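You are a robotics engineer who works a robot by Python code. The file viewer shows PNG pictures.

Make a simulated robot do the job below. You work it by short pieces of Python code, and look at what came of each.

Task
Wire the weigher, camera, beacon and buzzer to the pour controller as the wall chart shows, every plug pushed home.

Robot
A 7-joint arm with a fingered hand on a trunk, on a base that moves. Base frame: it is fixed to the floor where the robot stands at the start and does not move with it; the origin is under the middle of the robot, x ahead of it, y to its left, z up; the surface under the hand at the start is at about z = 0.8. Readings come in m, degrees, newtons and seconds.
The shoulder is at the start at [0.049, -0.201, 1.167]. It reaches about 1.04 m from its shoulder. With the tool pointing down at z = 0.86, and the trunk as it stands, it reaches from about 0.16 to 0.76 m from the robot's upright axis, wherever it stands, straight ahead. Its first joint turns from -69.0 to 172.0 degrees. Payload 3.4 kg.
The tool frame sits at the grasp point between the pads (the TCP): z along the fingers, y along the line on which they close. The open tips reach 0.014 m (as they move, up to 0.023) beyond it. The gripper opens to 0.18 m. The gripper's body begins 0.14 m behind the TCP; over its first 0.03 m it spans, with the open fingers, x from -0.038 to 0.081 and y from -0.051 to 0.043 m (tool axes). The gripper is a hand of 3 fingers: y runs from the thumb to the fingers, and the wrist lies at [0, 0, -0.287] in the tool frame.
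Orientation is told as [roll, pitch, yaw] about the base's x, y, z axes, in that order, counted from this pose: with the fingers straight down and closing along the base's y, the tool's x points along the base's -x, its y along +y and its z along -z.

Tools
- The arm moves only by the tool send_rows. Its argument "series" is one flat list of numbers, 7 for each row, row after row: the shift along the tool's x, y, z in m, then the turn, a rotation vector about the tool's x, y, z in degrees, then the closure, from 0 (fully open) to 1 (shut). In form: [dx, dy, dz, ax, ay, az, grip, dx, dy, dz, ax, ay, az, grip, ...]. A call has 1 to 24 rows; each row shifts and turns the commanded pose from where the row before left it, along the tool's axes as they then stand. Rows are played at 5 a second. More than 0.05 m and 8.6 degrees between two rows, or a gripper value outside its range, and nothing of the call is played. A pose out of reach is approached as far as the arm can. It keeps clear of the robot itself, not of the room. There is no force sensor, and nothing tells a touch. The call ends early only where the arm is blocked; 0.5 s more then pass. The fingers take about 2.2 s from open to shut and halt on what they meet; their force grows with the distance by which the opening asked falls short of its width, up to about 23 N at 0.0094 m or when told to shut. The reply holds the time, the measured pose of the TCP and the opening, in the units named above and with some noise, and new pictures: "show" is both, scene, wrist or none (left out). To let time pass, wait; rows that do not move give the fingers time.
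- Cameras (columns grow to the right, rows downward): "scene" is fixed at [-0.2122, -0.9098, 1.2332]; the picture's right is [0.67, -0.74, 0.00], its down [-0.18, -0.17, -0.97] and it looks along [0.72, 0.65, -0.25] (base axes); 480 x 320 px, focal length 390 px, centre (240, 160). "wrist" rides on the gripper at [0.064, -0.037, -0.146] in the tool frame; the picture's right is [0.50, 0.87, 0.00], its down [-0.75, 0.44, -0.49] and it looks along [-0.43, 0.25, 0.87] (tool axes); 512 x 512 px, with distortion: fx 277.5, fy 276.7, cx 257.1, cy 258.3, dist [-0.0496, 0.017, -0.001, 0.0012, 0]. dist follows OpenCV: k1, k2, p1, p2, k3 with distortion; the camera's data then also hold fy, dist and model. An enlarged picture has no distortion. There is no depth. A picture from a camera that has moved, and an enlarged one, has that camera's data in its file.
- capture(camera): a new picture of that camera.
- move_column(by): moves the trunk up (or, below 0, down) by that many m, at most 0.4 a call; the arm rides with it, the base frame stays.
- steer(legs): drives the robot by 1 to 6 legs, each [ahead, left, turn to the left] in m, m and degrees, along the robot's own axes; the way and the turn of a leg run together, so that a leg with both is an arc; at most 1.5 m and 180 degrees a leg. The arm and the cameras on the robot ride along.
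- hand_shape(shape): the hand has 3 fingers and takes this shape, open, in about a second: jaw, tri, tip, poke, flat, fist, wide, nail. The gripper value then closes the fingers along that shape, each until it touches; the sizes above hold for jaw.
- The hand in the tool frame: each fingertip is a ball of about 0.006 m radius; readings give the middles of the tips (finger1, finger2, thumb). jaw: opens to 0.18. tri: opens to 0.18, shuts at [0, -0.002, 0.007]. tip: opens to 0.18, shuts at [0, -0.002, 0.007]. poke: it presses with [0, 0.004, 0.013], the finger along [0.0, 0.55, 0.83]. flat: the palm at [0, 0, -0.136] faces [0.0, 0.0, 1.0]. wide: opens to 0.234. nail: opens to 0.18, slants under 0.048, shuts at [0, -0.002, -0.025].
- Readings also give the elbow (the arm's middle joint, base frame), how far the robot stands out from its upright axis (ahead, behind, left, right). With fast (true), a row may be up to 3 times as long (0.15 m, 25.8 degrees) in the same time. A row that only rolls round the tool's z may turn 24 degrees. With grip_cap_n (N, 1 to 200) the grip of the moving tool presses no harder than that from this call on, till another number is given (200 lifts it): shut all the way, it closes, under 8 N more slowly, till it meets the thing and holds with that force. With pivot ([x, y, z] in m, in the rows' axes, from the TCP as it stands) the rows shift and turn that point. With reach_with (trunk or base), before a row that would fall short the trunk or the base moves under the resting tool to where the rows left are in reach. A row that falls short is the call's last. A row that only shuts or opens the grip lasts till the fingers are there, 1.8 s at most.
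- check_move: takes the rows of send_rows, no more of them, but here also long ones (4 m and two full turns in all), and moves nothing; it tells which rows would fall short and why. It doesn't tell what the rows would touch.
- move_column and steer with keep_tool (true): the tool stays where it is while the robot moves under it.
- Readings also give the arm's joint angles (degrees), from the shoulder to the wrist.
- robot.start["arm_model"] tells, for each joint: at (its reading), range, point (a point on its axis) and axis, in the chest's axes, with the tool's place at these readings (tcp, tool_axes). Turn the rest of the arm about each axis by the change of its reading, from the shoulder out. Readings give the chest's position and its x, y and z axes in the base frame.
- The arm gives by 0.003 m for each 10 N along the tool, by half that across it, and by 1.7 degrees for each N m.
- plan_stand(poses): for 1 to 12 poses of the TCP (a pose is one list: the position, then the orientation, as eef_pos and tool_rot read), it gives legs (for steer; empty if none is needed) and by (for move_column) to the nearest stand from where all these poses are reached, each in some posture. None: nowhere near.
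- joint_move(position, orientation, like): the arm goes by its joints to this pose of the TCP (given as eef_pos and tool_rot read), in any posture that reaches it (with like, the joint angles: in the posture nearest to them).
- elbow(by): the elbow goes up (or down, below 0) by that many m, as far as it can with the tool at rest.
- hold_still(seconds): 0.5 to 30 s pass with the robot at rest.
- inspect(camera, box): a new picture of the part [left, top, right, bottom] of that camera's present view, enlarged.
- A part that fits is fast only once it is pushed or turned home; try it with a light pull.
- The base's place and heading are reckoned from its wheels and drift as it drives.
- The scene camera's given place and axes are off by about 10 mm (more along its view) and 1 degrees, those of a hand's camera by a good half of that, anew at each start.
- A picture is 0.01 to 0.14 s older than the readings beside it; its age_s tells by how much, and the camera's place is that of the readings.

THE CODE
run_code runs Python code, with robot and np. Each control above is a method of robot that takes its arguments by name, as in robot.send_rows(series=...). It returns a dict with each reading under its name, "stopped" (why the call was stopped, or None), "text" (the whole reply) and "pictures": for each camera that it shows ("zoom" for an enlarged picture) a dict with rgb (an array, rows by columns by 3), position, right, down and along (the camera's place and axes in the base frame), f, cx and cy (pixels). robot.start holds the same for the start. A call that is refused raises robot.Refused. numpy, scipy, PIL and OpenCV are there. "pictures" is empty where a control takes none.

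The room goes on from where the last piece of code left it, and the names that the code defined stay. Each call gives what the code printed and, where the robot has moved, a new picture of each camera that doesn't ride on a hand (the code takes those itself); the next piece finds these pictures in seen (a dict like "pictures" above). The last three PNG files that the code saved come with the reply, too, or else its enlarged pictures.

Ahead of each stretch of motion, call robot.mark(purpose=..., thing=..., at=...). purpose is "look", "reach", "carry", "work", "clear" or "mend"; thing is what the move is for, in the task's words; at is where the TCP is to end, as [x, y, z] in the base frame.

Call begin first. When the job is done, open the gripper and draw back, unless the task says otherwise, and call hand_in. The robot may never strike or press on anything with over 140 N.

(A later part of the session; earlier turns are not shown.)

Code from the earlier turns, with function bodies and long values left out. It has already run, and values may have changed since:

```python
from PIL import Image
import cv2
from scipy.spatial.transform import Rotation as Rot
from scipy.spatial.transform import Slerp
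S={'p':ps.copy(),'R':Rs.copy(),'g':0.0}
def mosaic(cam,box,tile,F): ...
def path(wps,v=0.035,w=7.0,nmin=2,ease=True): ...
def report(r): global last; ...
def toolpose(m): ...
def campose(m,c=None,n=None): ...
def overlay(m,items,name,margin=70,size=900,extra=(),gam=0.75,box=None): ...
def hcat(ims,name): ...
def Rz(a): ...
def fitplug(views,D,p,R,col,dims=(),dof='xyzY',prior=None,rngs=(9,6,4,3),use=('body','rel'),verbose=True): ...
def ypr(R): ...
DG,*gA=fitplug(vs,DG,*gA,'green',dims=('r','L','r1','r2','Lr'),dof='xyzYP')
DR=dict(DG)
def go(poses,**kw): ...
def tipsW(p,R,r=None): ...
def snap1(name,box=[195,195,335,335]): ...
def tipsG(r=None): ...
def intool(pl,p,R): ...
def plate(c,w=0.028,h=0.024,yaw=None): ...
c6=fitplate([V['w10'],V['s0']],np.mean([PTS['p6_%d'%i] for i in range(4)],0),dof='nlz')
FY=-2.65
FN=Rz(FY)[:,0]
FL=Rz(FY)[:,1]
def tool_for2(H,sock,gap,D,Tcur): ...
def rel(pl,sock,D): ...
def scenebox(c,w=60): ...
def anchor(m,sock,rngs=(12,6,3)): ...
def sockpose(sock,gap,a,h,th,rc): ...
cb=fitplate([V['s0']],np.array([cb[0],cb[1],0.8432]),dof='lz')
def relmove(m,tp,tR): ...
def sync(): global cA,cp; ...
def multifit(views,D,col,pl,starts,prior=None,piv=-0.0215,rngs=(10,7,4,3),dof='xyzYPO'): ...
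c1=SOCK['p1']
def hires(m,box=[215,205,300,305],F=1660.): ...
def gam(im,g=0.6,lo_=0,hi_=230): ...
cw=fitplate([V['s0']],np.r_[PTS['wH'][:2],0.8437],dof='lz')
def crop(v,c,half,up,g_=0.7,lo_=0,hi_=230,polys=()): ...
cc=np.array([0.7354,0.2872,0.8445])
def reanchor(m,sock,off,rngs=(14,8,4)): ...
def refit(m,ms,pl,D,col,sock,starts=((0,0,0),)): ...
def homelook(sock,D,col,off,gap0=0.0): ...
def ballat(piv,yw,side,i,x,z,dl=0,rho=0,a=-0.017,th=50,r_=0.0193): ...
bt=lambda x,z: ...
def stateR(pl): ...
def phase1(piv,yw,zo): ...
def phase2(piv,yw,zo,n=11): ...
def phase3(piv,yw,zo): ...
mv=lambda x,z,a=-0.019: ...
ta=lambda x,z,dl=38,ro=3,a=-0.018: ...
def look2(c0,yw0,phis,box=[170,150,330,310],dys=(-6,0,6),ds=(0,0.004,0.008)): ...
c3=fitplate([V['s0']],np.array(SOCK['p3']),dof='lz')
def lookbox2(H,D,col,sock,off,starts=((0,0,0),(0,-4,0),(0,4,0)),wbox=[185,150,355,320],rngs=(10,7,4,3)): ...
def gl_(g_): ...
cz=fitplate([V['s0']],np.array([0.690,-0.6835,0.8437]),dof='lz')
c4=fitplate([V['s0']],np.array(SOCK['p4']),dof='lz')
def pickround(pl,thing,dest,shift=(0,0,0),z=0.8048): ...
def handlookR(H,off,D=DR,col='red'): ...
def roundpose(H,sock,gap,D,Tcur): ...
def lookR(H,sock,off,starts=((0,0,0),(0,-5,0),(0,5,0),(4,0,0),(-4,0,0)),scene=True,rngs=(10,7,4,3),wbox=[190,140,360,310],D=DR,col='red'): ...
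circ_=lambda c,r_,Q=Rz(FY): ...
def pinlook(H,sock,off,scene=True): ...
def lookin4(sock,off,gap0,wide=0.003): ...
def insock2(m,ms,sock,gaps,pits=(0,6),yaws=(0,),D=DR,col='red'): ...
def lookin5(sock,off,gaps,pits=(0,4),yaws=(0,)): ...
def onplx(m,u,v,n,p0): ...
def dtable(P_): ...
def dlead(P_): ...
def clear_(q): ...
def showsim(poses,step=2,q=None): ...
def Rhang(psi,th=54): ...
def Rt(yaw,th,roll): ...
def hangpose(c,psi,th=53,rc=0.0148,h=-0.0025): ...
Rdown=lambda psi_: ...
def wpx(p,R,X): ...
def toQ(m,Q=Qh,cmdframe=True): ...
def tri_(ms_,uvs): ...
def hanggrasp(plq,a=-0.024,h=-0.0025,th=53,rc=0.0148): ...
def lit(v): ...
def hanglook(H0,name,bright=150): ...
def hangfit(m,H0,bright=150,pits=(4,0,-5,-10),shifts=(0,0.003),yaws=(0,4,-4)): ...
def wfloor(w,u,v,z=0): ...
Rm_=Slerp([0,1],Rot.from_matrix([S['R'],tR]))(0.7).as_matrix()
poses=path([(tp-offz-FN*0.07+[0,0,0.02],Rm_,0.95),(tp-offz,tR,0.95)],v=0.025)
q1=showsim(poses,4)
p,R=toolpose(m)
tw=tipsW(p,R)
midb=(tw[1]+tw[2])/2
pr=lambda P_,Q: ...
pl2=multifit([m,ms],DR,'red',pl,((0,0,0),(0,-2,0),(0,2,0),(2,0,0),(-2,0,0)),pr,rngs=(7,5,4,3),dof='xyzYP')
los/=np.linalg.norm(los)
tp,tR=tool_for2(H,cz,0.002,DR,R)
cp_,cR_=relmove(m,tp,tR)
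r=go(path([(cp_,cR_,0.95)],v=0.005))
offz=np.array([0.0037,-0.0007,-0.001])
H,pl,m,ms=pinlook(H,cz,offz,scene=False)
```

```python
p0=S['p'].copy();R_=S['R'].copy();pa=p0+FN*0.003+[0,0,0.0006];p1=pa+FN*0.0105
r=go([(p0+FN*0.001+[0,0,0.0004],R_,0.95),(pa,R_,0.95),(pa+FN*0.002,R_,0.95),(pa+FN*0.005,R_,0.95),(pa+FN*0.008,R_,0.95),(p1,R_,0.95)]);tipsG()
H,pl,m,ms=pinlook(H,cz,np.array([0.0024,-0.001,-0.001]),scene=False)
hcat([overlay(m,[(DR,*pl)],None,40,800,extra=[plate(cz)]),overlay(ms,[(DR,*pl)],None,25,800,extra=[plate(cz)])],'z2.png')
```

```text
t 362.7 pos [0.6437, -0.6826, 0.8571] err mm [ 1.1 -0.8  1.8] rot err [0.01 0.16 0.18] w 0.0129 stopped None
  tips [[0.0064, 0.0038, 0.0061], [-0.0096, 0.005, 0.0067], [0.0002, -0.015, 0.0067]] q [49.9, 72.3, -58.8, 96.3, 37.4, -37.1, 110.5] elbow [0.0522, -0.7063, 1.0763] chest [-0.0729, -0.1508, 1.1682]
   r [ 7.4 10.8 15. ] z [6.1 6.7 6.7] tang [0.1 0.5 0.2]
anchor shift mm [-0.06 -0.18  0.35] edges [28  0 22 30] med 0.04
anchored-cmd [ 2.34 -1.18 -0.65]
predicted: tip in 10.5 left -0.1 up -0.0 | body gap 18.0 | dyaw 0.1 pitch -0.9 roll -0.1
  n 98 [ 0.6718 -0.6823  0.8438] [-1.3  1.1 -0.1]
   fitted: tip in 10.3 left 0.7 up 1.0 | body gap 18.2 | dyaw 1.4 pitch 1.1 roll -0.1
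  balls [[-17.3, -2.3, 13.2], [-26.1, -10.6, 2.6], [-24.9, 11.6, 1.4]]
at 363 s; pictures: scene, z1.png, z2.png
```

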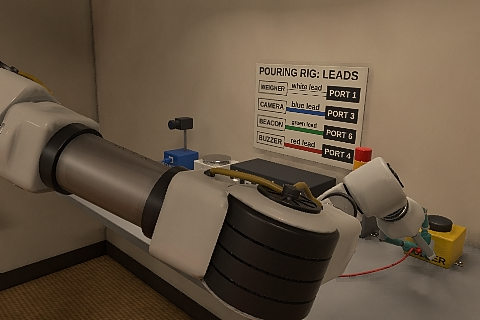

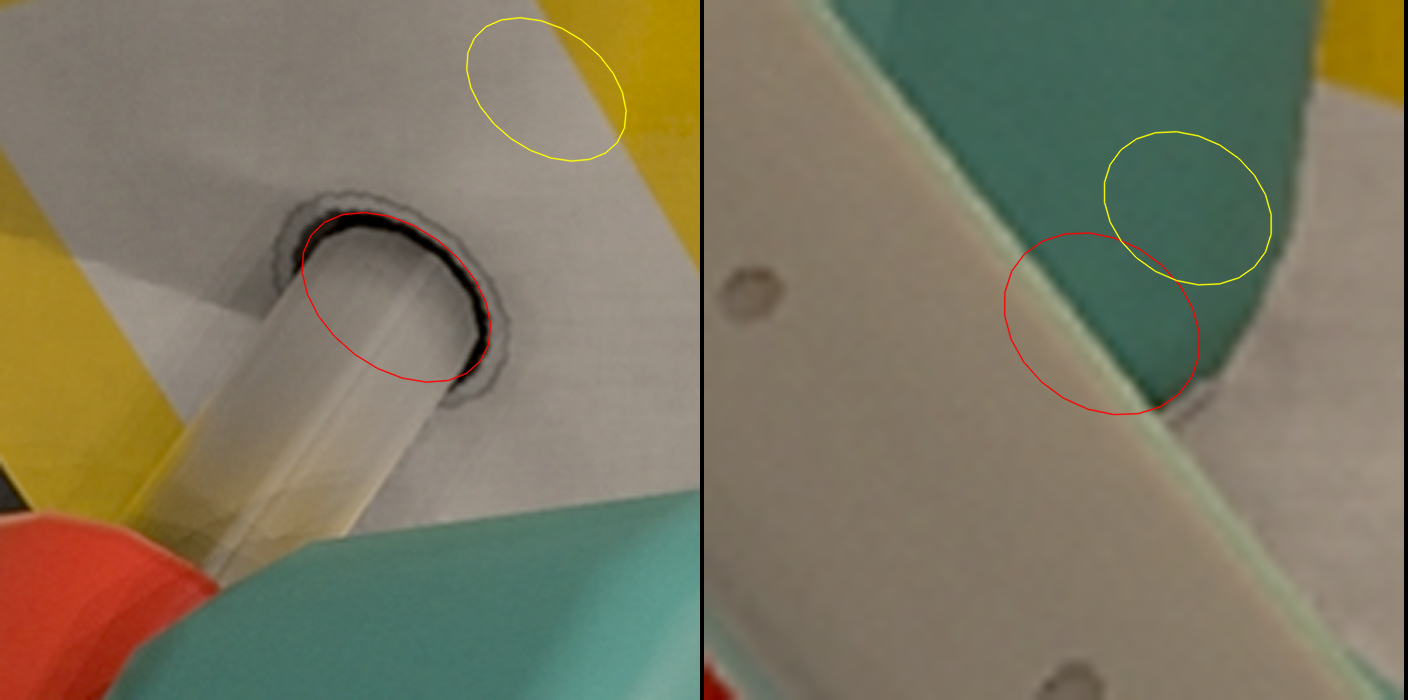

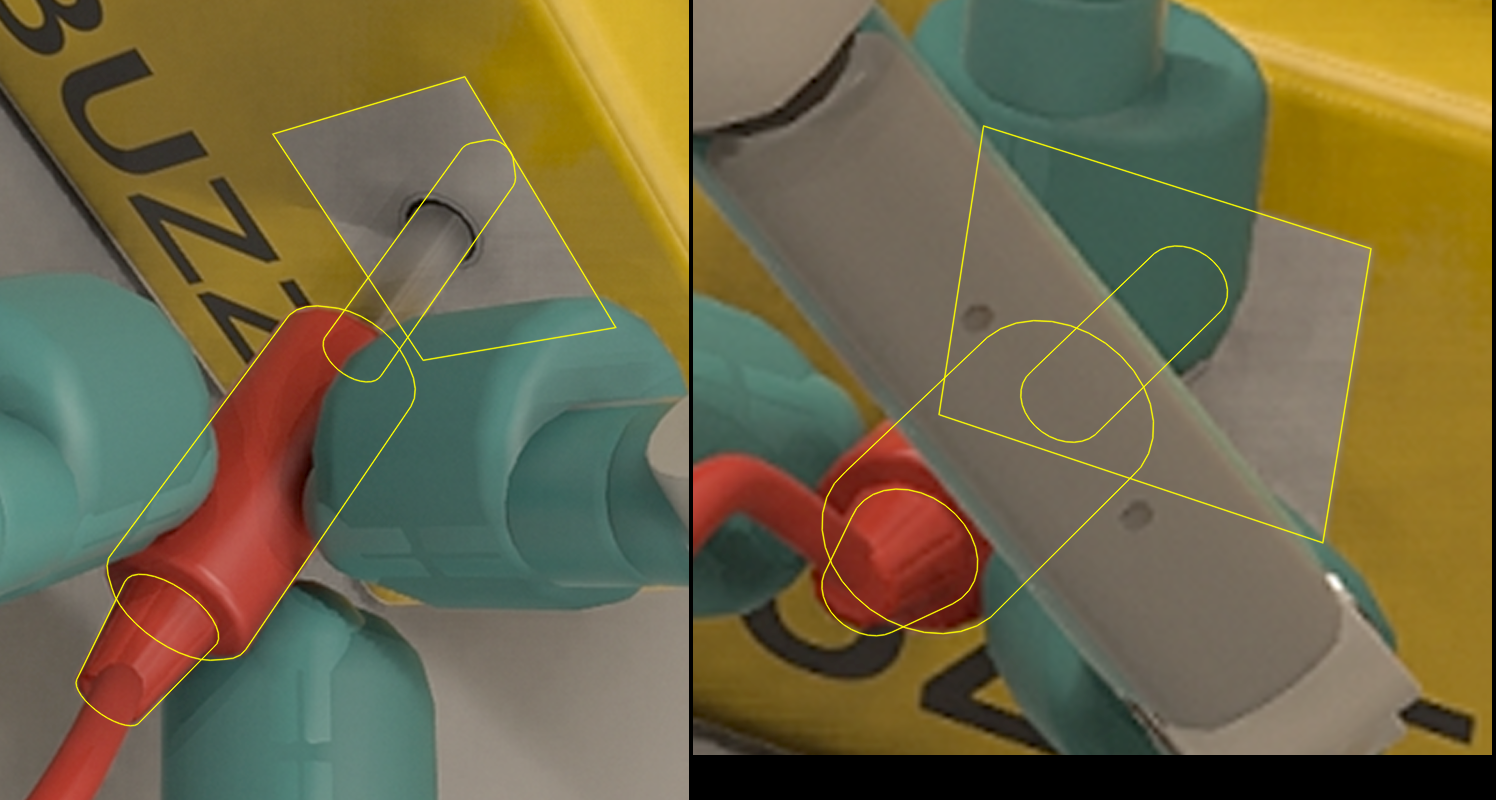

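```python
p0=S['p'].copy();R_=S['R'].copy()
tp,tR=sockpose(cz,0.0182,-0.0275,-0.0095,55,0.015);p,R=toolpose(m);R1=tR@R.T@R_
p1=tp-np.array([0.004,-0.001,0.0013]);d=p1-p0;print(np.round(d*1000,1),np.round(Rot.from_matrix(R1@R_.T).as_rotvec(degrees=True),1))
sl=Slerp([0,1],Rot.from_matrix([R_,R1]))
robot.mark(purpose='reach',thing='red plug in the buzzer: enclosing grip for pressing home',at=p1.tolist())
r=go([(p0,R_,0.875),(p0+d*0.3,sl(0.3).as_matrix(),0.875),(p0+d*0.7,sl(0.7).as_matrix(),0.875),(p1,R1,0.875),(p1,R1,0.92),(p1,R1,0.96),(p1,R1,0.96)],grip_cap_n=22);tipsG()
pl,m,ms=lookin5(cz,np.array([0.004,-0.001,0.001]),(0.017,0.019,0.022),(-2,2,6),(0,))
```

```text
[ -3.8   1.9 -12.5] [-0.3 -3.3  4. ]
t 366.2 pos [0.6399, -0.6794, 0.8463] err mm [1.1 0.5 3.5] rot err [ 0.18 -0.22  0.12] w 0.019 stopped None
  tips [[0.013, 0.0066, 0.0057], [-0.0103, 0.0057, 0.0062], [0.0006, -0.0109, 0.0049]] q [45.2, 73.6, -58.0, 95.1, 33.1, -27.7, 111.8] elbow [0.0433, -0.7049, 1.0728] chest [-0.0733, -0.1505, 1.1683]
   r [14.6 11.8 10.9] z [5.7 6.2 4.9] tang [-0.8  0.2  0.6]
anchor shift mm [-0.38  0.2   0.1 ] edges [19  0 17 30] med 0.22
anchored-cmd [ 3.62 -0.8   1.1 ]
edges matched 92 tip in 10.0 left 0.1 up -0.1 | body gap 18.5 | dyaw -0.0 pitch 1.7 roll 0.0
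  balls (fwd,left,up) [[-15.9, 0.8, 10.8], [-27.8, -10.1, -6.2], [-28.2, 9.8, -4.4]]
at 366 s; pictures: scene, z1.png
```

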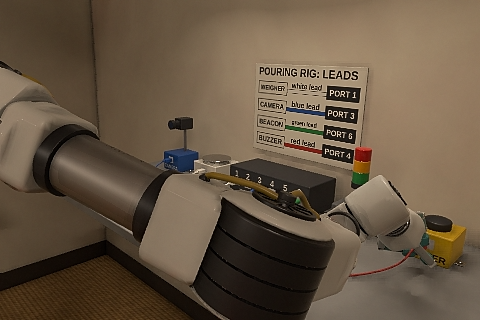

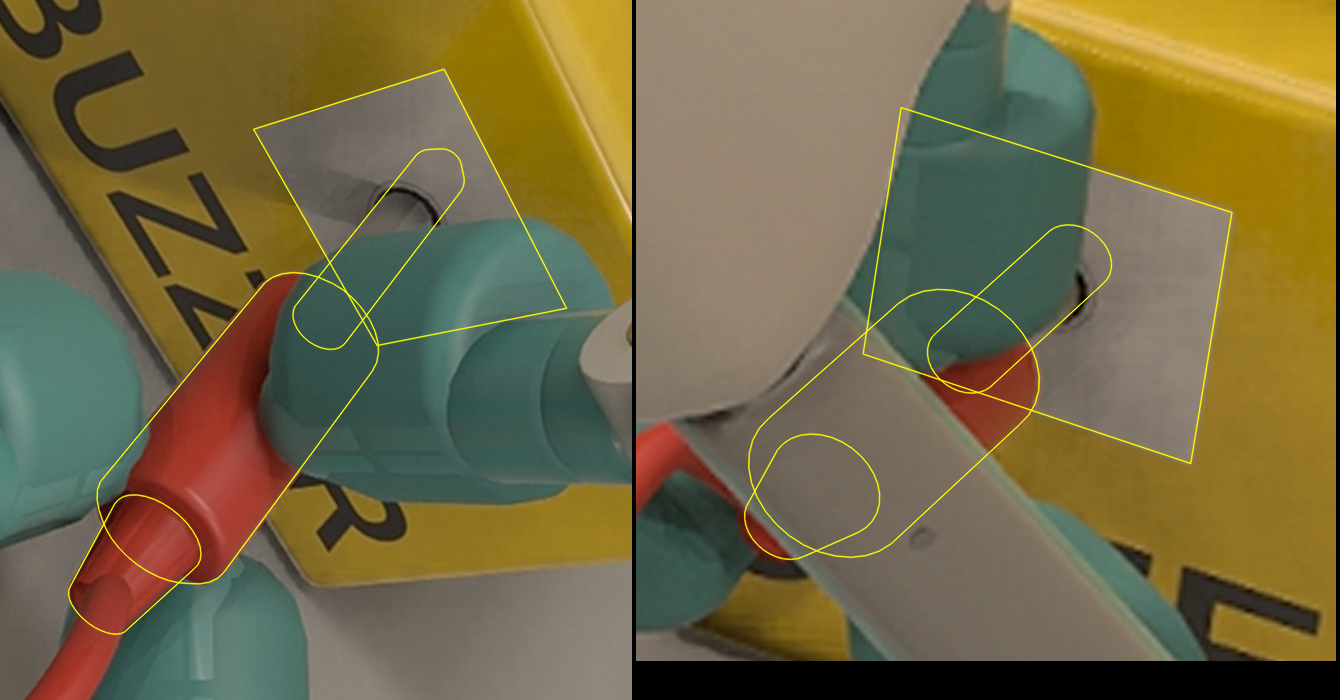

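```python
p0=S['p'].copy();R_=S['R'].copy();p1=p0+FN*0.027
robot.mark(purpose='work',thing='press the red plug home in the buzzer',at=p1.tolist())
r=go(path([(p1,R_,0.96)],v=0.005));tipsG()
pl,m,ms=lookin5(cz,np.array([-0.001,-0.001,0.003]),(-0.001,0.002,0.006),(0,),(0,))
```

```text
t 368.0 pos [0.6602, -0.6813, 0.8469] err mm [-5.5 -0.2  4.1] rot err [ 0.19 -0.34  0.15] w 0.0203 stopped None
  tips [[0.012, 0.0066, 0.0047], [-0.01, 0.005, 0.0045], [-0.0001, -0.0105, 0.0045]] q [48.8, 70.1, -58.9, 90.8, 37.2, -28.4, 106.4] elbow [0.0608, -0.6963, 1.0648] chest [-0.0748, -0.1491, 1.1681]
   r [13.7 11.2 10.5] z [4.7 4.5 4.5] tang [-0.3  0.7 -0.1]
anchor shift mm [-0.61 -0.33 -0.07] edges [ 4  0 24 30] med 0.22
anchored-cmd [-1.61 -1.33  2.93]
edges matched 75 tip in 29.6 left 0.6 up 0.2 | body gap -1.1 | dyaw 1.3 pitch 0.3 roll -0.0
  balls (fwd,left,up) [[-15.3, 0.1, 11.0], [-27.1, -9.3, -5.1], [-26.2, 9.1, -4.4]]
at 368 s; pictures: scene, z1.png
```

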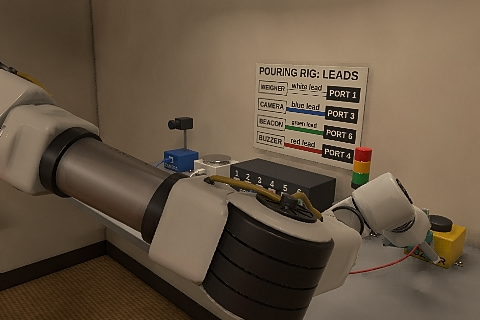

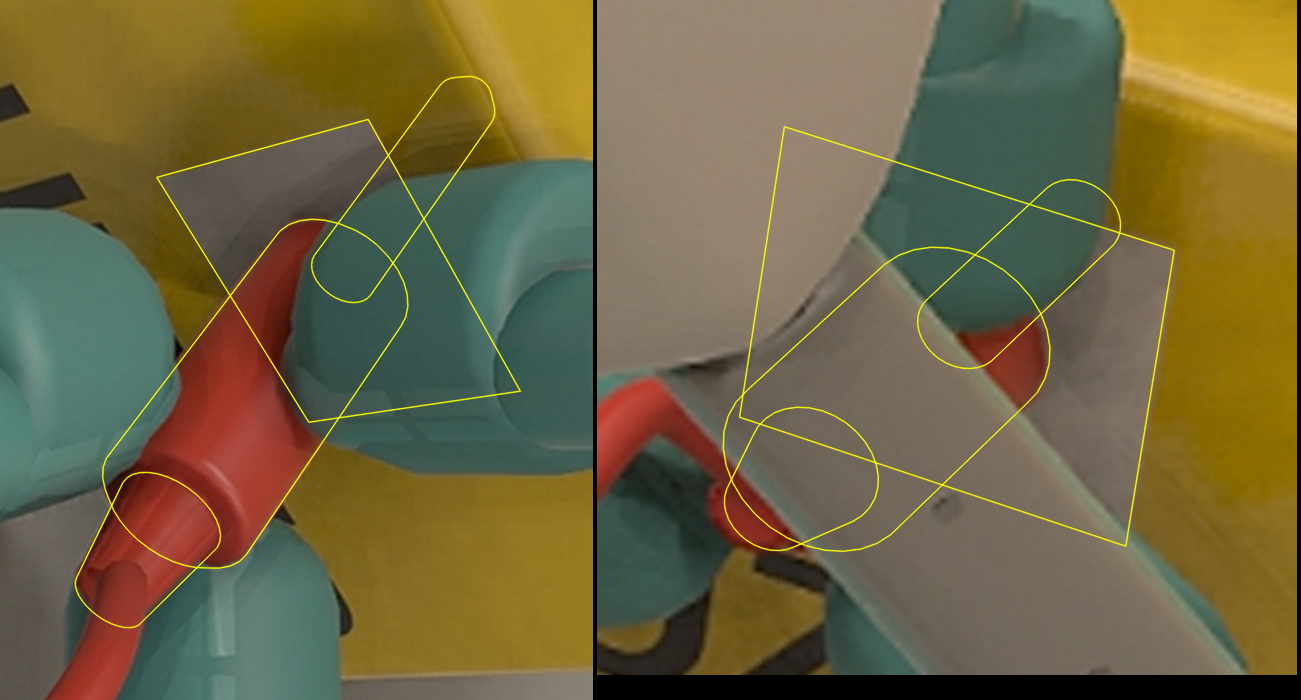

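```python
msA=ms;mA_=m
p0=S['p'].copy();R_=S['R'].copy();p1=p0+FN*0.002
robot.mark(purpose='work',thing='press the red plug home in the buzzer',at=p1.tolist())
r=go([(p0+FN*0.001,R_,0.96),(p1,R_,0.96)]);tipsG()
pl,m,ms=lookin5(cz,np.array([-0.003,-0.0013,0.003]),(-0.001,0.001),(0,),(0,))
hcat([crop(v,cz-FN*0.018,55,6.5,0.7,10,220,[(circ_(cz+FN*0.0006,0.0067),(255,255,0))])[0] for v in (msA,ms)],'z2.png')
```

```text
t 368.9 pos [0.6606, -0.6813, 0.847] err mm [-7.1 -0.1  4.2] rot err [ 0.02 -0.36  0.01] w 0.0206 stopped None
  tips [[0.0115, 0.0072, 0.0053], [-0.0095, 0.0034, 0.0051], [-0.0001, -0.011, 0.0047]] q [48.9, 69.8, -58.9, 90.5, 37.3, -28.5, 106.1] elbow [0.0645, -0.6949, 1.061] chest [-0.0761, -0.1492, 1.1683]
   r [13.6 10.1 11. ] z [5.3 5.1 4.7] tang [ 0.5  1.8 -0.1]
anchor shift mm [-0.11  0.01 -0.13] edges [ 4  0 23 30] med 0.24
anchored-cmd [-3.11 -1.29  2.87]
edges matched 78 tip in 29.7 left 0.5 up 0.0 | body gap -1.2 | dyaw 1.0 pitch 0.1 roll -0.0
  balls (fwd,left,up) [[-14.5, -0.9, 10.5], [-26.2, -7.9, -5.8], [-25.8, 9.3, -4.8]]
at 369 s; pictures: scene, z1.png, z2.png
```

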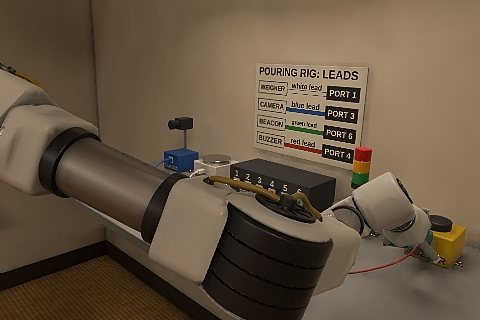

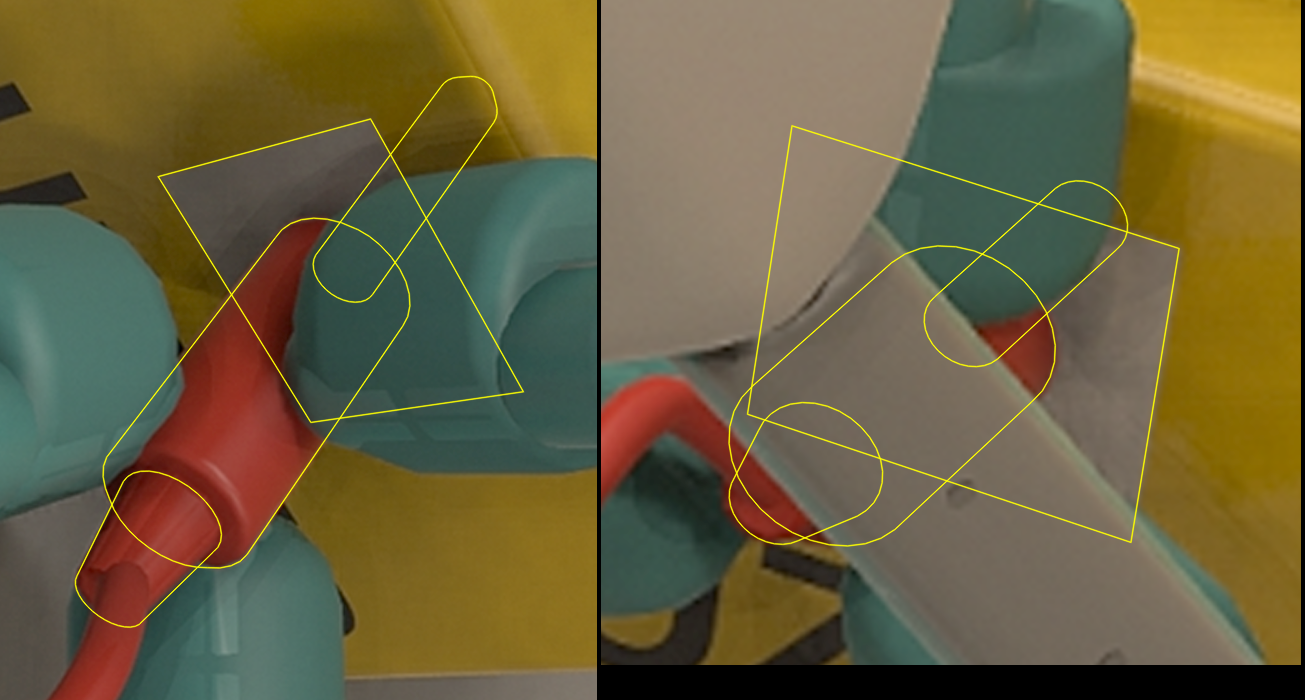

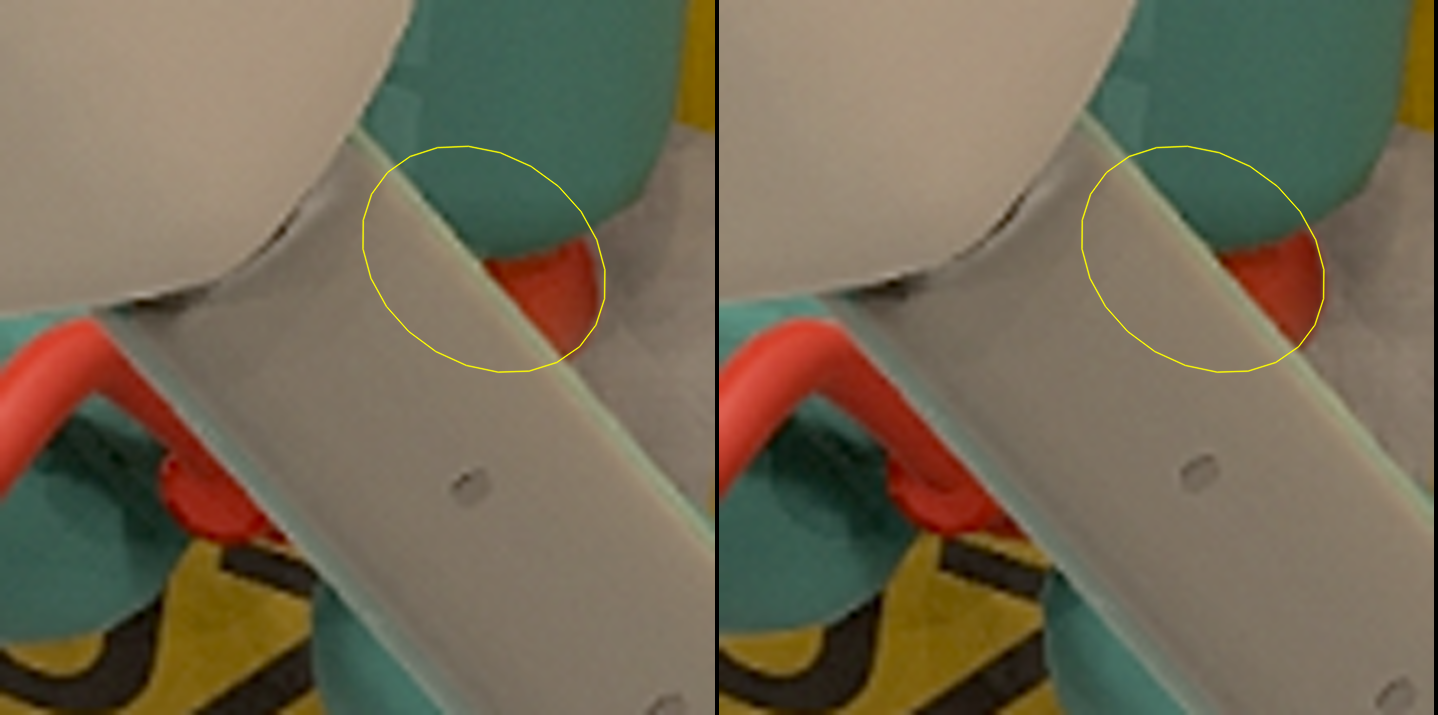

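```python
z=hires(m,[245,195,315,265])
ms3=mosaic('scene',scenebox(cz-FN*0.005),60,2340.)
po=[(circ_(cz+FN*0.0006,0.0067),(255,255,0))]
for k_ in('scene','wrist'):
    pic=robot.capture(camera=k_)['pictures'][k_];print(k_,{k:v for k,v in pic.items() if k in('age_s',)})
hcat([crop(z,cz,150,2.4,0.7,10,200,po)[0],crop(ms3,cz-FN*0.018,55,6.5,0.7,10,220,po)[0]],'z2.png')
```

```text
scene {'age_s': 0.094}
wrist {'age_s': 0.031}
at 369 s; pictures: z2.png
```

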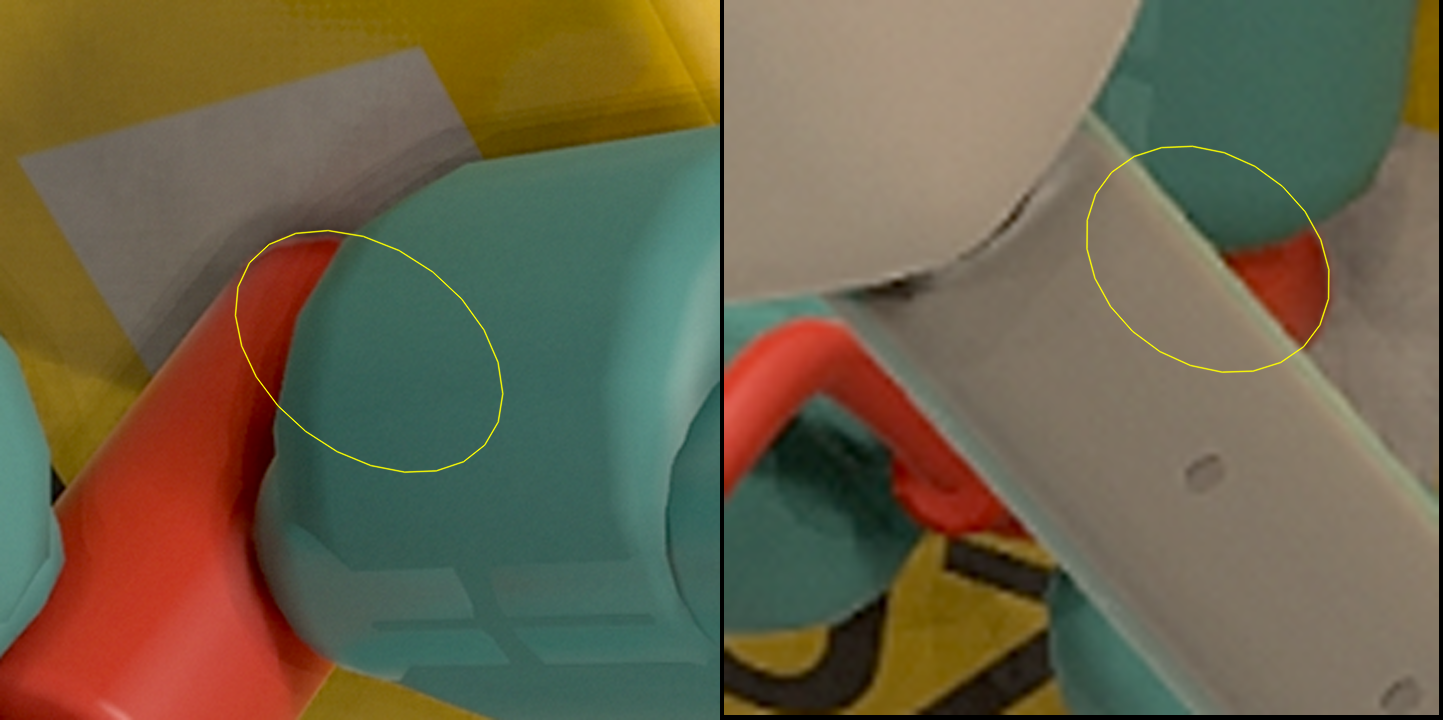

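```python
msA=ms3
p0=S['p'].copy();R_=S['R'].copy()
robot.mark(purpose='work',thing='light pull on the red plug in the buzzer',at=(p0-FN*0.0105).tolist())
r=go([(p0-FN*d+[0,0,u],R_,0.96) for d,u in((0.0035,0.001),(0.007,0.0015),(0.007,0.0015),(0.0085,0.0015),(0.0105,0.0015))],grip_cap_n=4);tipsG()
pl,m,ms=lookin5(cz,np.array([0.0045,-0.001,0.001]),(-0.001,0.001),(0,),(0,))
hcat([crop(v,cz-FN*0.018,55,6.5,0.7,10,220,po)[0] for v in (msA,ms)],'z2.png')
```

```text
t 370.5 pos [0.659, -0.6805, 0.8475] err mm [1.7 0.2 3.2] rot err [ 0.11 -0.15  0.02] w 0.0194 stopped None
  tips [[0.0134, 0.0076, 0.007], [-0.011, 0.0065, 0.0064], [0.0, -0.0119, 0.0062]] q [48.2, 70.7, -58.5, 91.8, 36.8, -28.8, 107.0] elbow [0.0621, -0.6964, 1.0661] chest [-0.0728, -0.1505, 1.1681]
   r [15.4 12.8 11.9] z [7.  6.4 6.2] tang [-0.1 -0.1  0. ]
anchor shift mm [-0.02  0.14 -0.09] edges [ 4  0 21 30] med 0.12
anchored-cmd [ 4.48 -0.86  0.91]
edges matched 98 tip in 29.6 left 0.3 up 0.3 | body gap -1.1 | dyaw 0.3 pitch 1.1 roll -0.0
  balls (fwd,left,up) [[-14.7, 0.2, 11.1], [-27.9, -10.9, -6.2], [-27.8, 10.5, -5.7]]
at 371 s; pictures: scene, z1.png, z2.png
```

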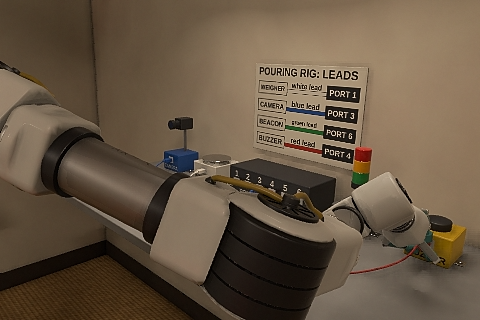

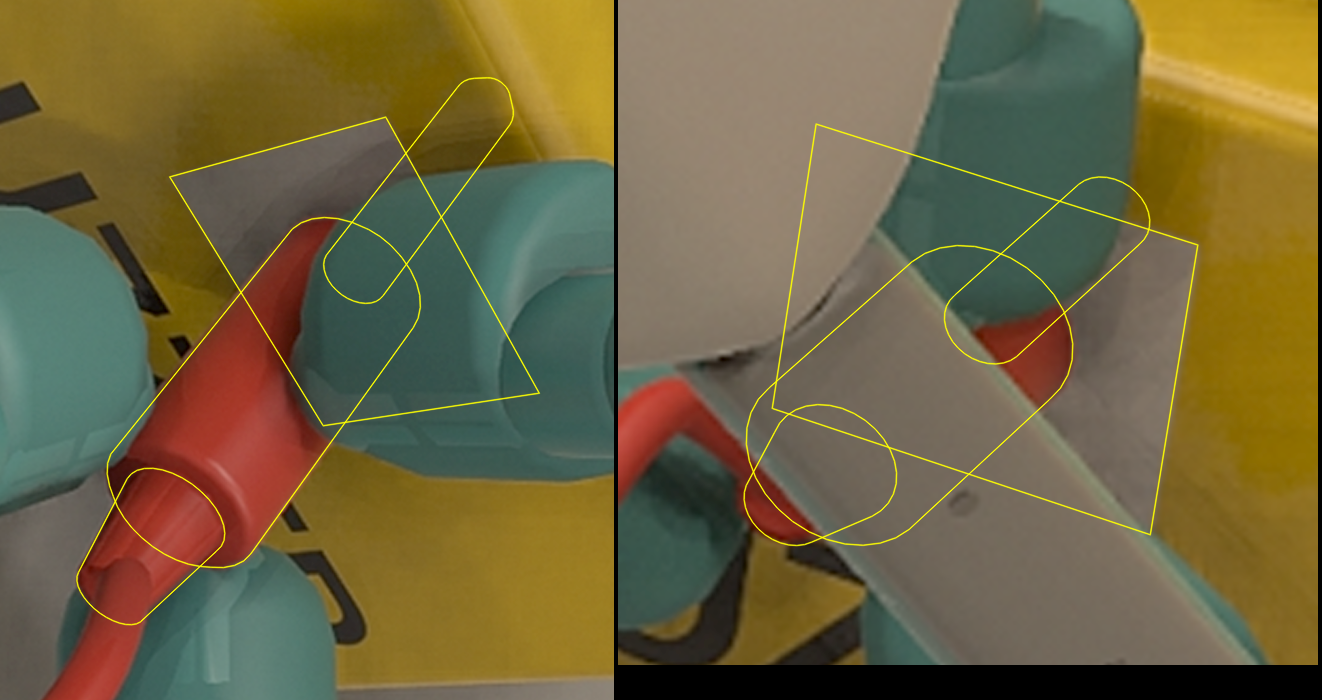

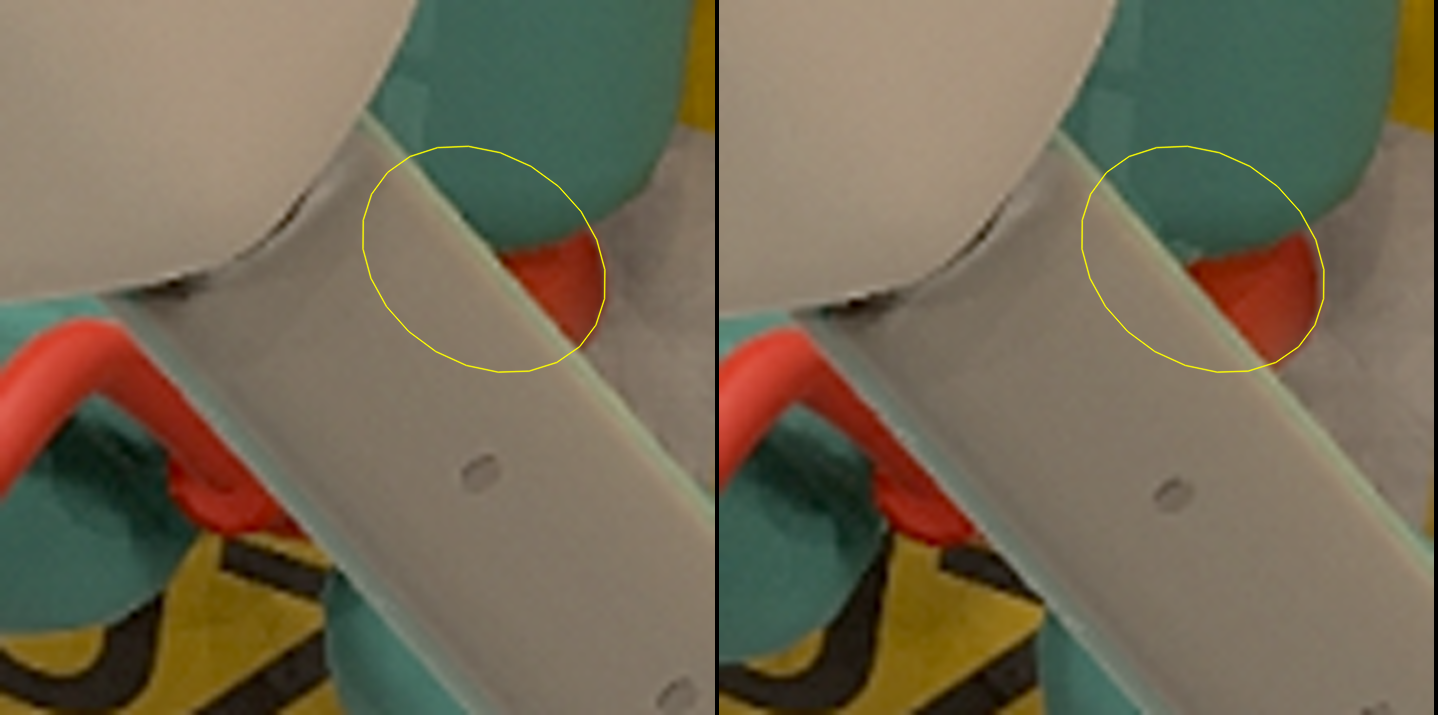

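```python
w=robot.capture(camera='wrist')['pictures']['wrist'];Image.fromarray(cv2.resize(w['rgb'],None,fx=2,fy=2,interpolation=cv2.INTER_CUBIC)).save('b.png')
z=robot.inspect(camera='scene',box=[345,200,480,290])['pictures']['zoom'];Image.fromarray(cv2.resize(gam(z['rgb'].astype(float),0.7,5,200),None,fx=2,fy=2,interpolation=cv2.INTER_CUBIC)).save('a.png')
p0=S['p'].copy();R_=S['R'].copy()
rel_=[(p0,R_,0.90),(p0-FN*0.003+[0,0,0.003],R_,0.87),(p0-FN*0.010+[0,0,0.011],R_,0.86)]
sv=dict(S);S.update(p=rel_[-1][0],g=0.86)
pend=np.array([0.46,-0.62,1.0]);Rend=Rt(15,48,0)
out_=path([(p0-FN*0.035+[0,0,0.035],R_,0.83),([0.55,-0.655,0.945],Rt(5,52,0),0.5),(pend,Rend,0.0)],v=0.028);S.update(sv)
q1=showsim(rel_+out_,2);print(len(out_))
print(wpx(pend,Rend,[cc,cw,c1,c3,c4,c6,cb,cz]).tolist())
```

```text
0 [ 0.657 -0.681  0.844] [ 49.  71. -59.  92.  38. -29. 106.] el [ 0.06 -0.7   1.07] tab fing 0.025 lead fore 0.466 sv 0.062
2 [ 0.647 -0.68   0.855] [ 48.  73. -58.  95.  38. -30. 107.] el [ 0.05 -0.71  1.07] tab fing 0.036 lead fore 0.469 sv 0.062
4 [ 0.628 -0.679  0.874] [ 47.  77. -58.  99.  37. -31. 110.] el [ 0.03 -0.72  1.09] tab fing 0.055 lead upper 0.473 sv 0.061
6 [ 0.589 -0.671  0.912] [ 48.  85. -57. 108.  44. -31. 107.] el [-0.01 -0.73  1.13] tab fing 0.092 lead upper 0.473 sv 0.057
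8 [ 0.549 -0.655  0.946] [ 50.  92. -56. 116.  58. -32.  97.] el [-0.04 -0.74  1.17] tab fing 0.127 lead upper 0.473 sv 0.056
10 [ 0.506 -0.638  0.975] [ 51. 100. -54. 122.  72. -33.  86.] el [-0.08 -0.73  1.21] tab fing 0.156 lead fing 0.461 sv 0.058
12 [ 0.468 -0.623  0.996] [ 53. 106. -52. 126.  84. -34.  77.] el [-0.11 -0.73  1.23] tab fing 0.177 lead fing 0.449 sv 0.060
13 [ 0.46 -0.62  1.  ] [ 53. 107. -52. 127.  86. -34.  75.] el [-0.11 -0.73  1.24] tab fing 0.181 lead fing 0.447 sv 0.061
11
[[-70.0, -1195.0], [75.0, -649.0], [154.0, -354.0], [190.0, -217.0], [206.0, -156.0], [234.0, -50.0], [270.0, 86.0], [307.0, 224.0]]
at 371 s; pictures: b.png, a.png
```

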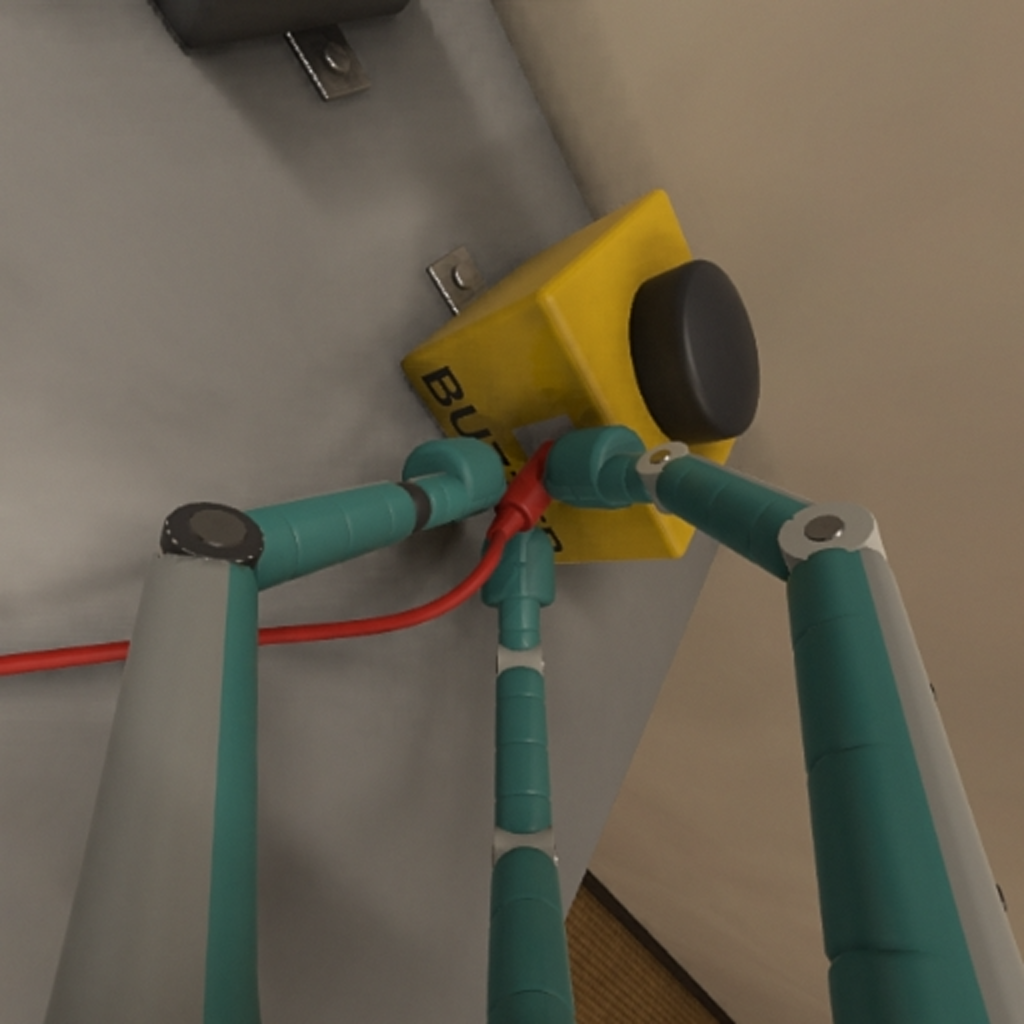

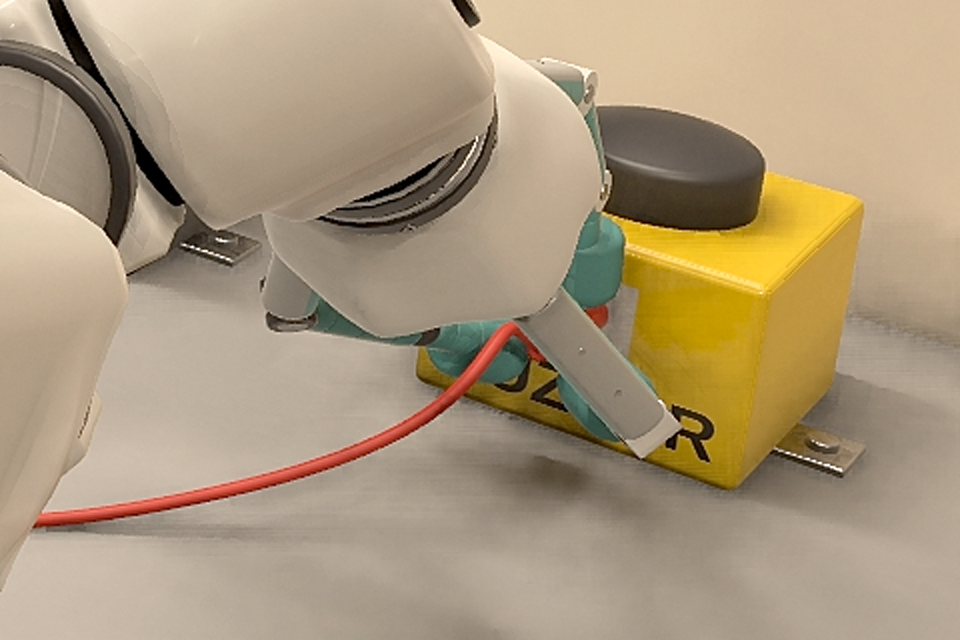

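```python
sv=dict(S);S.update(p=rel_[-1][0],g=0.86)
pend=np.array([0.47,-0.665,1.09]);Rend=Rt(2,54,0)
out_=path([(p0-FN*0.035+[0,0,0.037],R_,0.83),([0.555,-0.672,0.97],Rt(0,54,0),0.5),(pend,Rend,0.0)],v=0.03);S.update(sv)
q1=showsim(rel_+out_,3);print(len(out_))
robot.mark(purpose='clear',thing='red plug in the buzzer',at=pend.tolist())
r=go(rel_+out_,grip_cap_n=6)
z=robot.inspect(camera='scene',box=[140,100,480,320])['pictures']['zoom'];Image.fromarray(cv2.resize(gam(z['rgb'].astype(float),0.7,5,200),None,fx=3,fy=3,interpolation=cv2.INTER_CUBIC)).save('a.png')
w=robot.capture(camera='wrist')['pictures']['wrist'];Image.fromarray(cv2.resize(w['rgb'],None,fx=2,fy=2,interpolation=cv2.INTER_CUBIC)).save('b.png')
```

```text
0 [ 0.657 -0.681  0.844] [ 49.  71. -59.  92.  38. -29. 106.] el [ 0.06 -0.7   1.07] tab fing 0.025 lead fore 0.466 sv 0.062
3 [ 0.64  -0.68   0.862] [ 48.  74. -58.  96.  37. -30. 108.] el [ 0.04 -0.71  1.08] tab fing 0.043 lead fore 0.471 sv 0.062
6 [ 0.59  -0.676  0.922] [ 48.  85. -57. 108.  42. -32. 110.] el [-0.01 -0.73  1.13] tab fing 0.103 lead upper 0.473 sv 0.059
9 [ 0.538 -0.67   0.994] [ 51.  96. -54. 119.  56. -34. 103.] el [-0.06 -0.74  1.19] tab fing 0.174 lead upper 0.473 sv 0.059
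12 [ 0.487 -0.666  1.066] [ 54. 107. -49. 126.  70. -36.  97.] el [-0.11 -0.73  1.24] tab fing 0.246 lead upper 0.473 sv 0.063
14 [ 0.47  -0.665  1.09 ] [ 56. 110. -47. 127.  76. -37.  94.] el [-0.13 -0.72  1.25] tab fing 0.271 lead upper 0.473 sv 0.065
12
t 374.2 pos [0.4711, -0.6662, 1.0898] err mm [ 1.1 -1.2 -0.2] rot err [ 0.03  0.   -0.06] w 0.1485 stopped None
  tips [[0.0689, 0.0404, 0.0079], [-0.0688, 0.0397, 0.0068], [-0.0002, -0.0808, 0.0077]] q [56.5, 110.2, -48.5, 127.6, 75.1, -36.4, 94.2] elbow [-0.1289, -0.7125, 1.2544] chest [-0.0737, -0.1506, 1.1689]
at 374 s; pictures: scene, a.png, b.png
```

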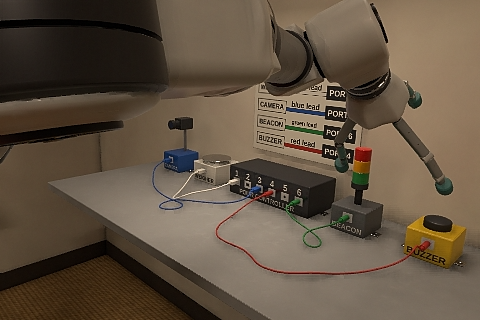

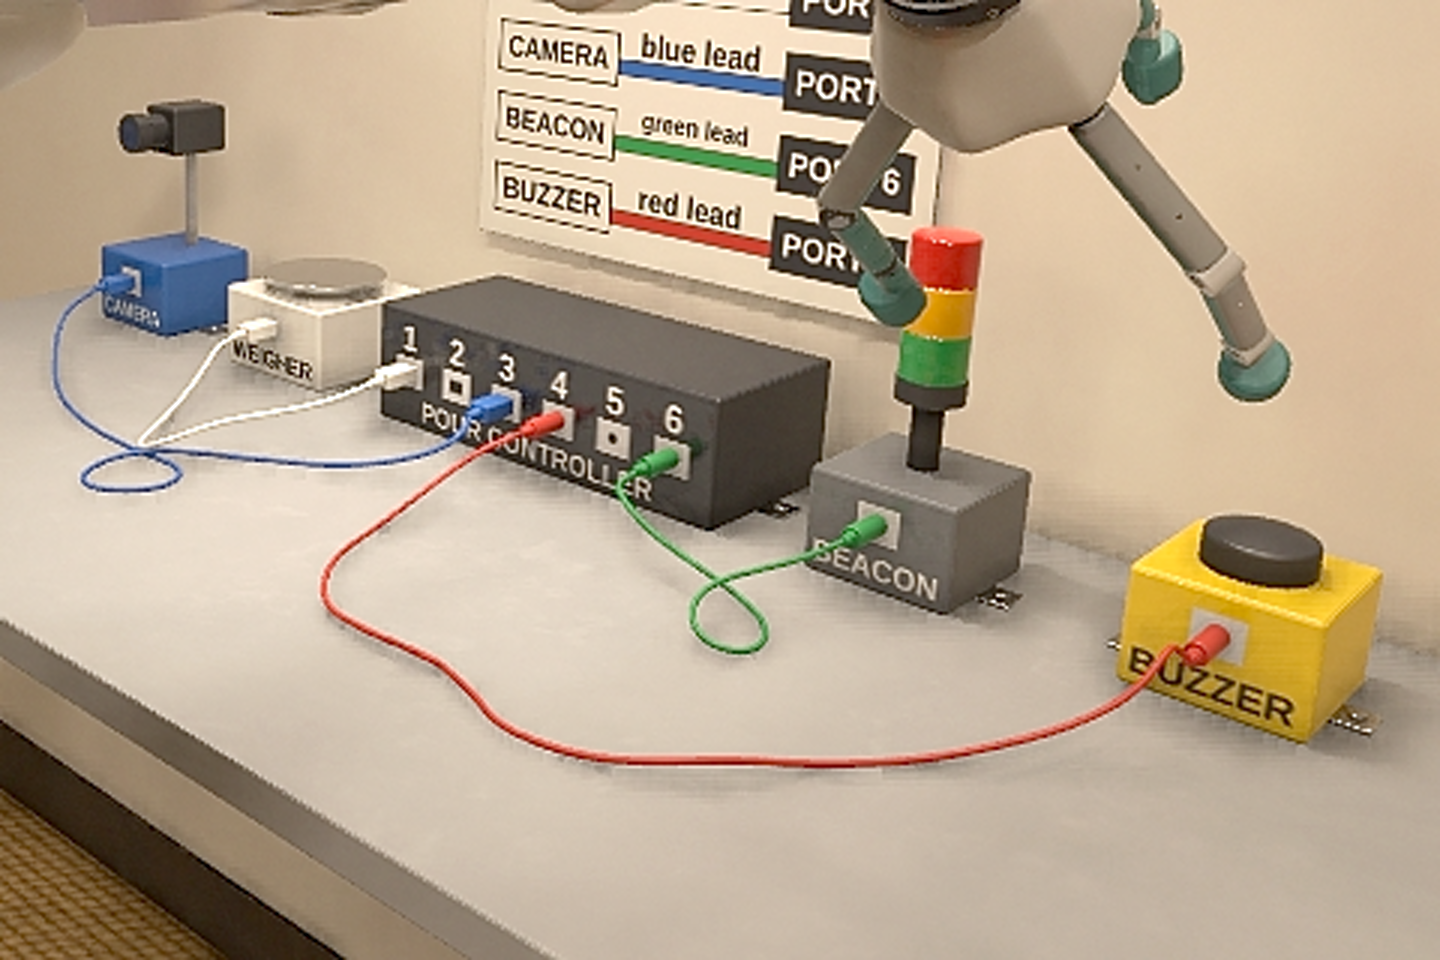

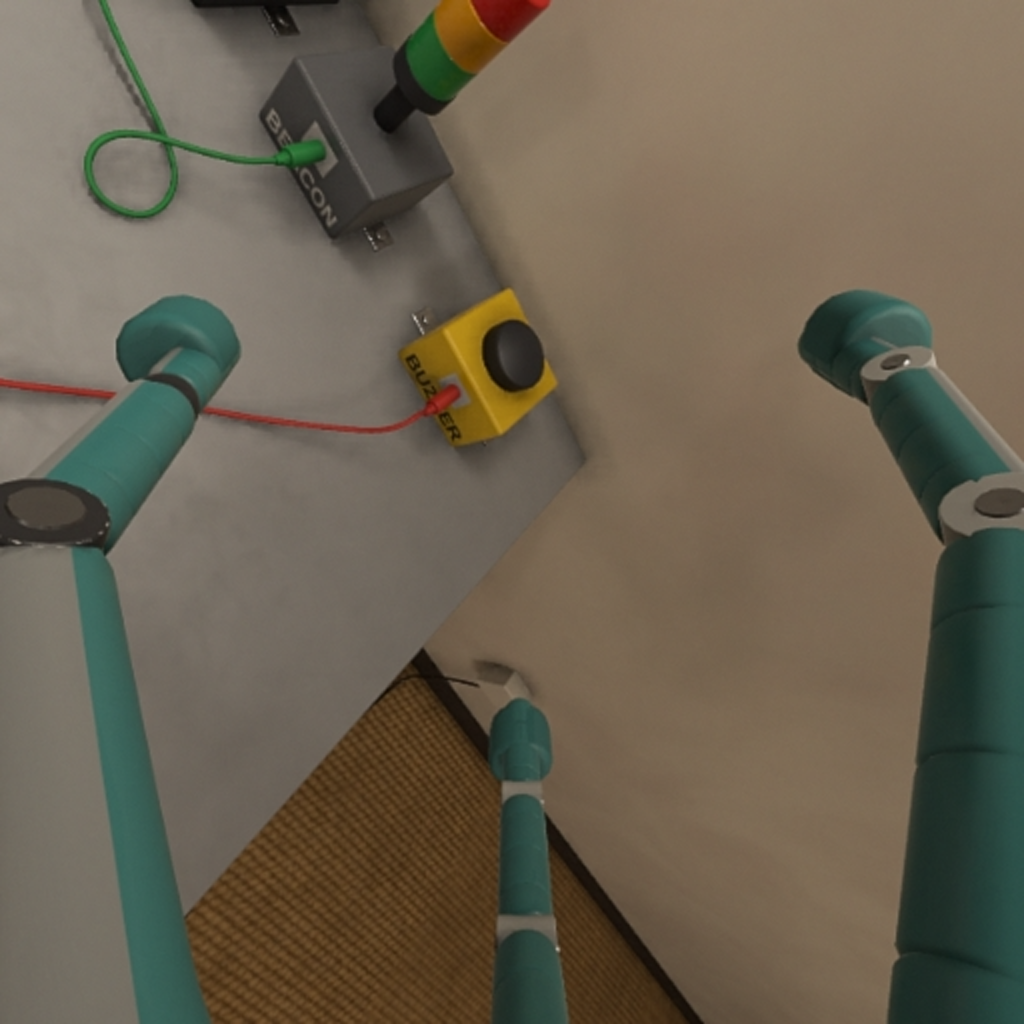

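```python
tiles=[];FV={}
for nm,c_,hf in(('camera',cc,45),('weigher',cw,50),('p1',c1,55),('p3',c3,58),('p4',c4,60),('p6',c6,62),('beacon',cb,66),('buzzer',cz,72)):
    v=mosaic('scene',scenebox(c_-FN*0.01),60,2340.);FV[nm]=v
    im=crop(v,c_-FN*0.012,hf,200/hf,0.8,10,235)[0];im=cv2.resize(im,(400,400));cv2.putText(im,nm,(5,20),0,0.7,(255,255,0),2);tiles.append(im)
Image.fromarray(np.vstack([np.hstack(tiles[:4]),np.hstack(tiles[4:])])).save('a.png')
zb=snap1('fin',[190,165,260,235]);anchor(zb,cz,(12,6,3))
pl=insock2(zb,FV['buzzer'],cz,(-0.001,0.002),(0,),(0,))
def scenegap(v,sock,D,col):
    def prior(p,R):
        x=p+R[:,0]*((sock-p)@FN)-sock;y_,p_,r_=ypr(R);return np.array([x@FL/0.00005,x[2]/0.00005,(y_-FY)/0.2,p_/0.2])
    _,p,R=fitplug([v],D,sock+FN*0.0005,Rz(FY),col,dof='xyzYP',prior=prior,rngs=(6,4,3),verbose=False);rel((p,R),sock,D)
for nm,c_,D_,col in(('p4',c4,DR,'red'),('buzzer',cz,DR,'red'),('p6',c6,DG,'green'),('beacon',cb,DG,'green')):
    print(nm,end=' ');scenegap(FV[nm],c_,D_,col)
```

```text
anchor shift mm [ 0.54 -0.73  0.03] edges [22 12 11 12] med 0.29
edges matched 135 tip in 29.2 left -0.1 up 1.2 | body gap -0.7 | dyaw -0.3 pitch 1.9 roll 0.0
  balls (fwd,left,up) [[-157.5, 10.0, 312.6], [-225.4, -63.9, 218.4], [-237.3, 74.2, 217.9]]
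p4 tip in 29.9 left -2.0 up 0.9 | body gap -1.4 | dyaw -3.9 pitch 1.7 roll 0.0
buzzer tip in 29.5 left -0.3 up 0.9 | body gap -1.0 | dyaw -0.7 pitch 1.7 roll 0.0
p6 tip in 29.4 left -0.3 up 0.0 | body gap -0.9 | dyaw -0.5 pitch 0.1 roll 0.0
beacon tip in 29.2 left -0.8 up 1.0 | body gap -0.7 | dyaw -1.5 pitch 1.0 roll 0.0
at 374 s; pictures: a.png, z1.png
```

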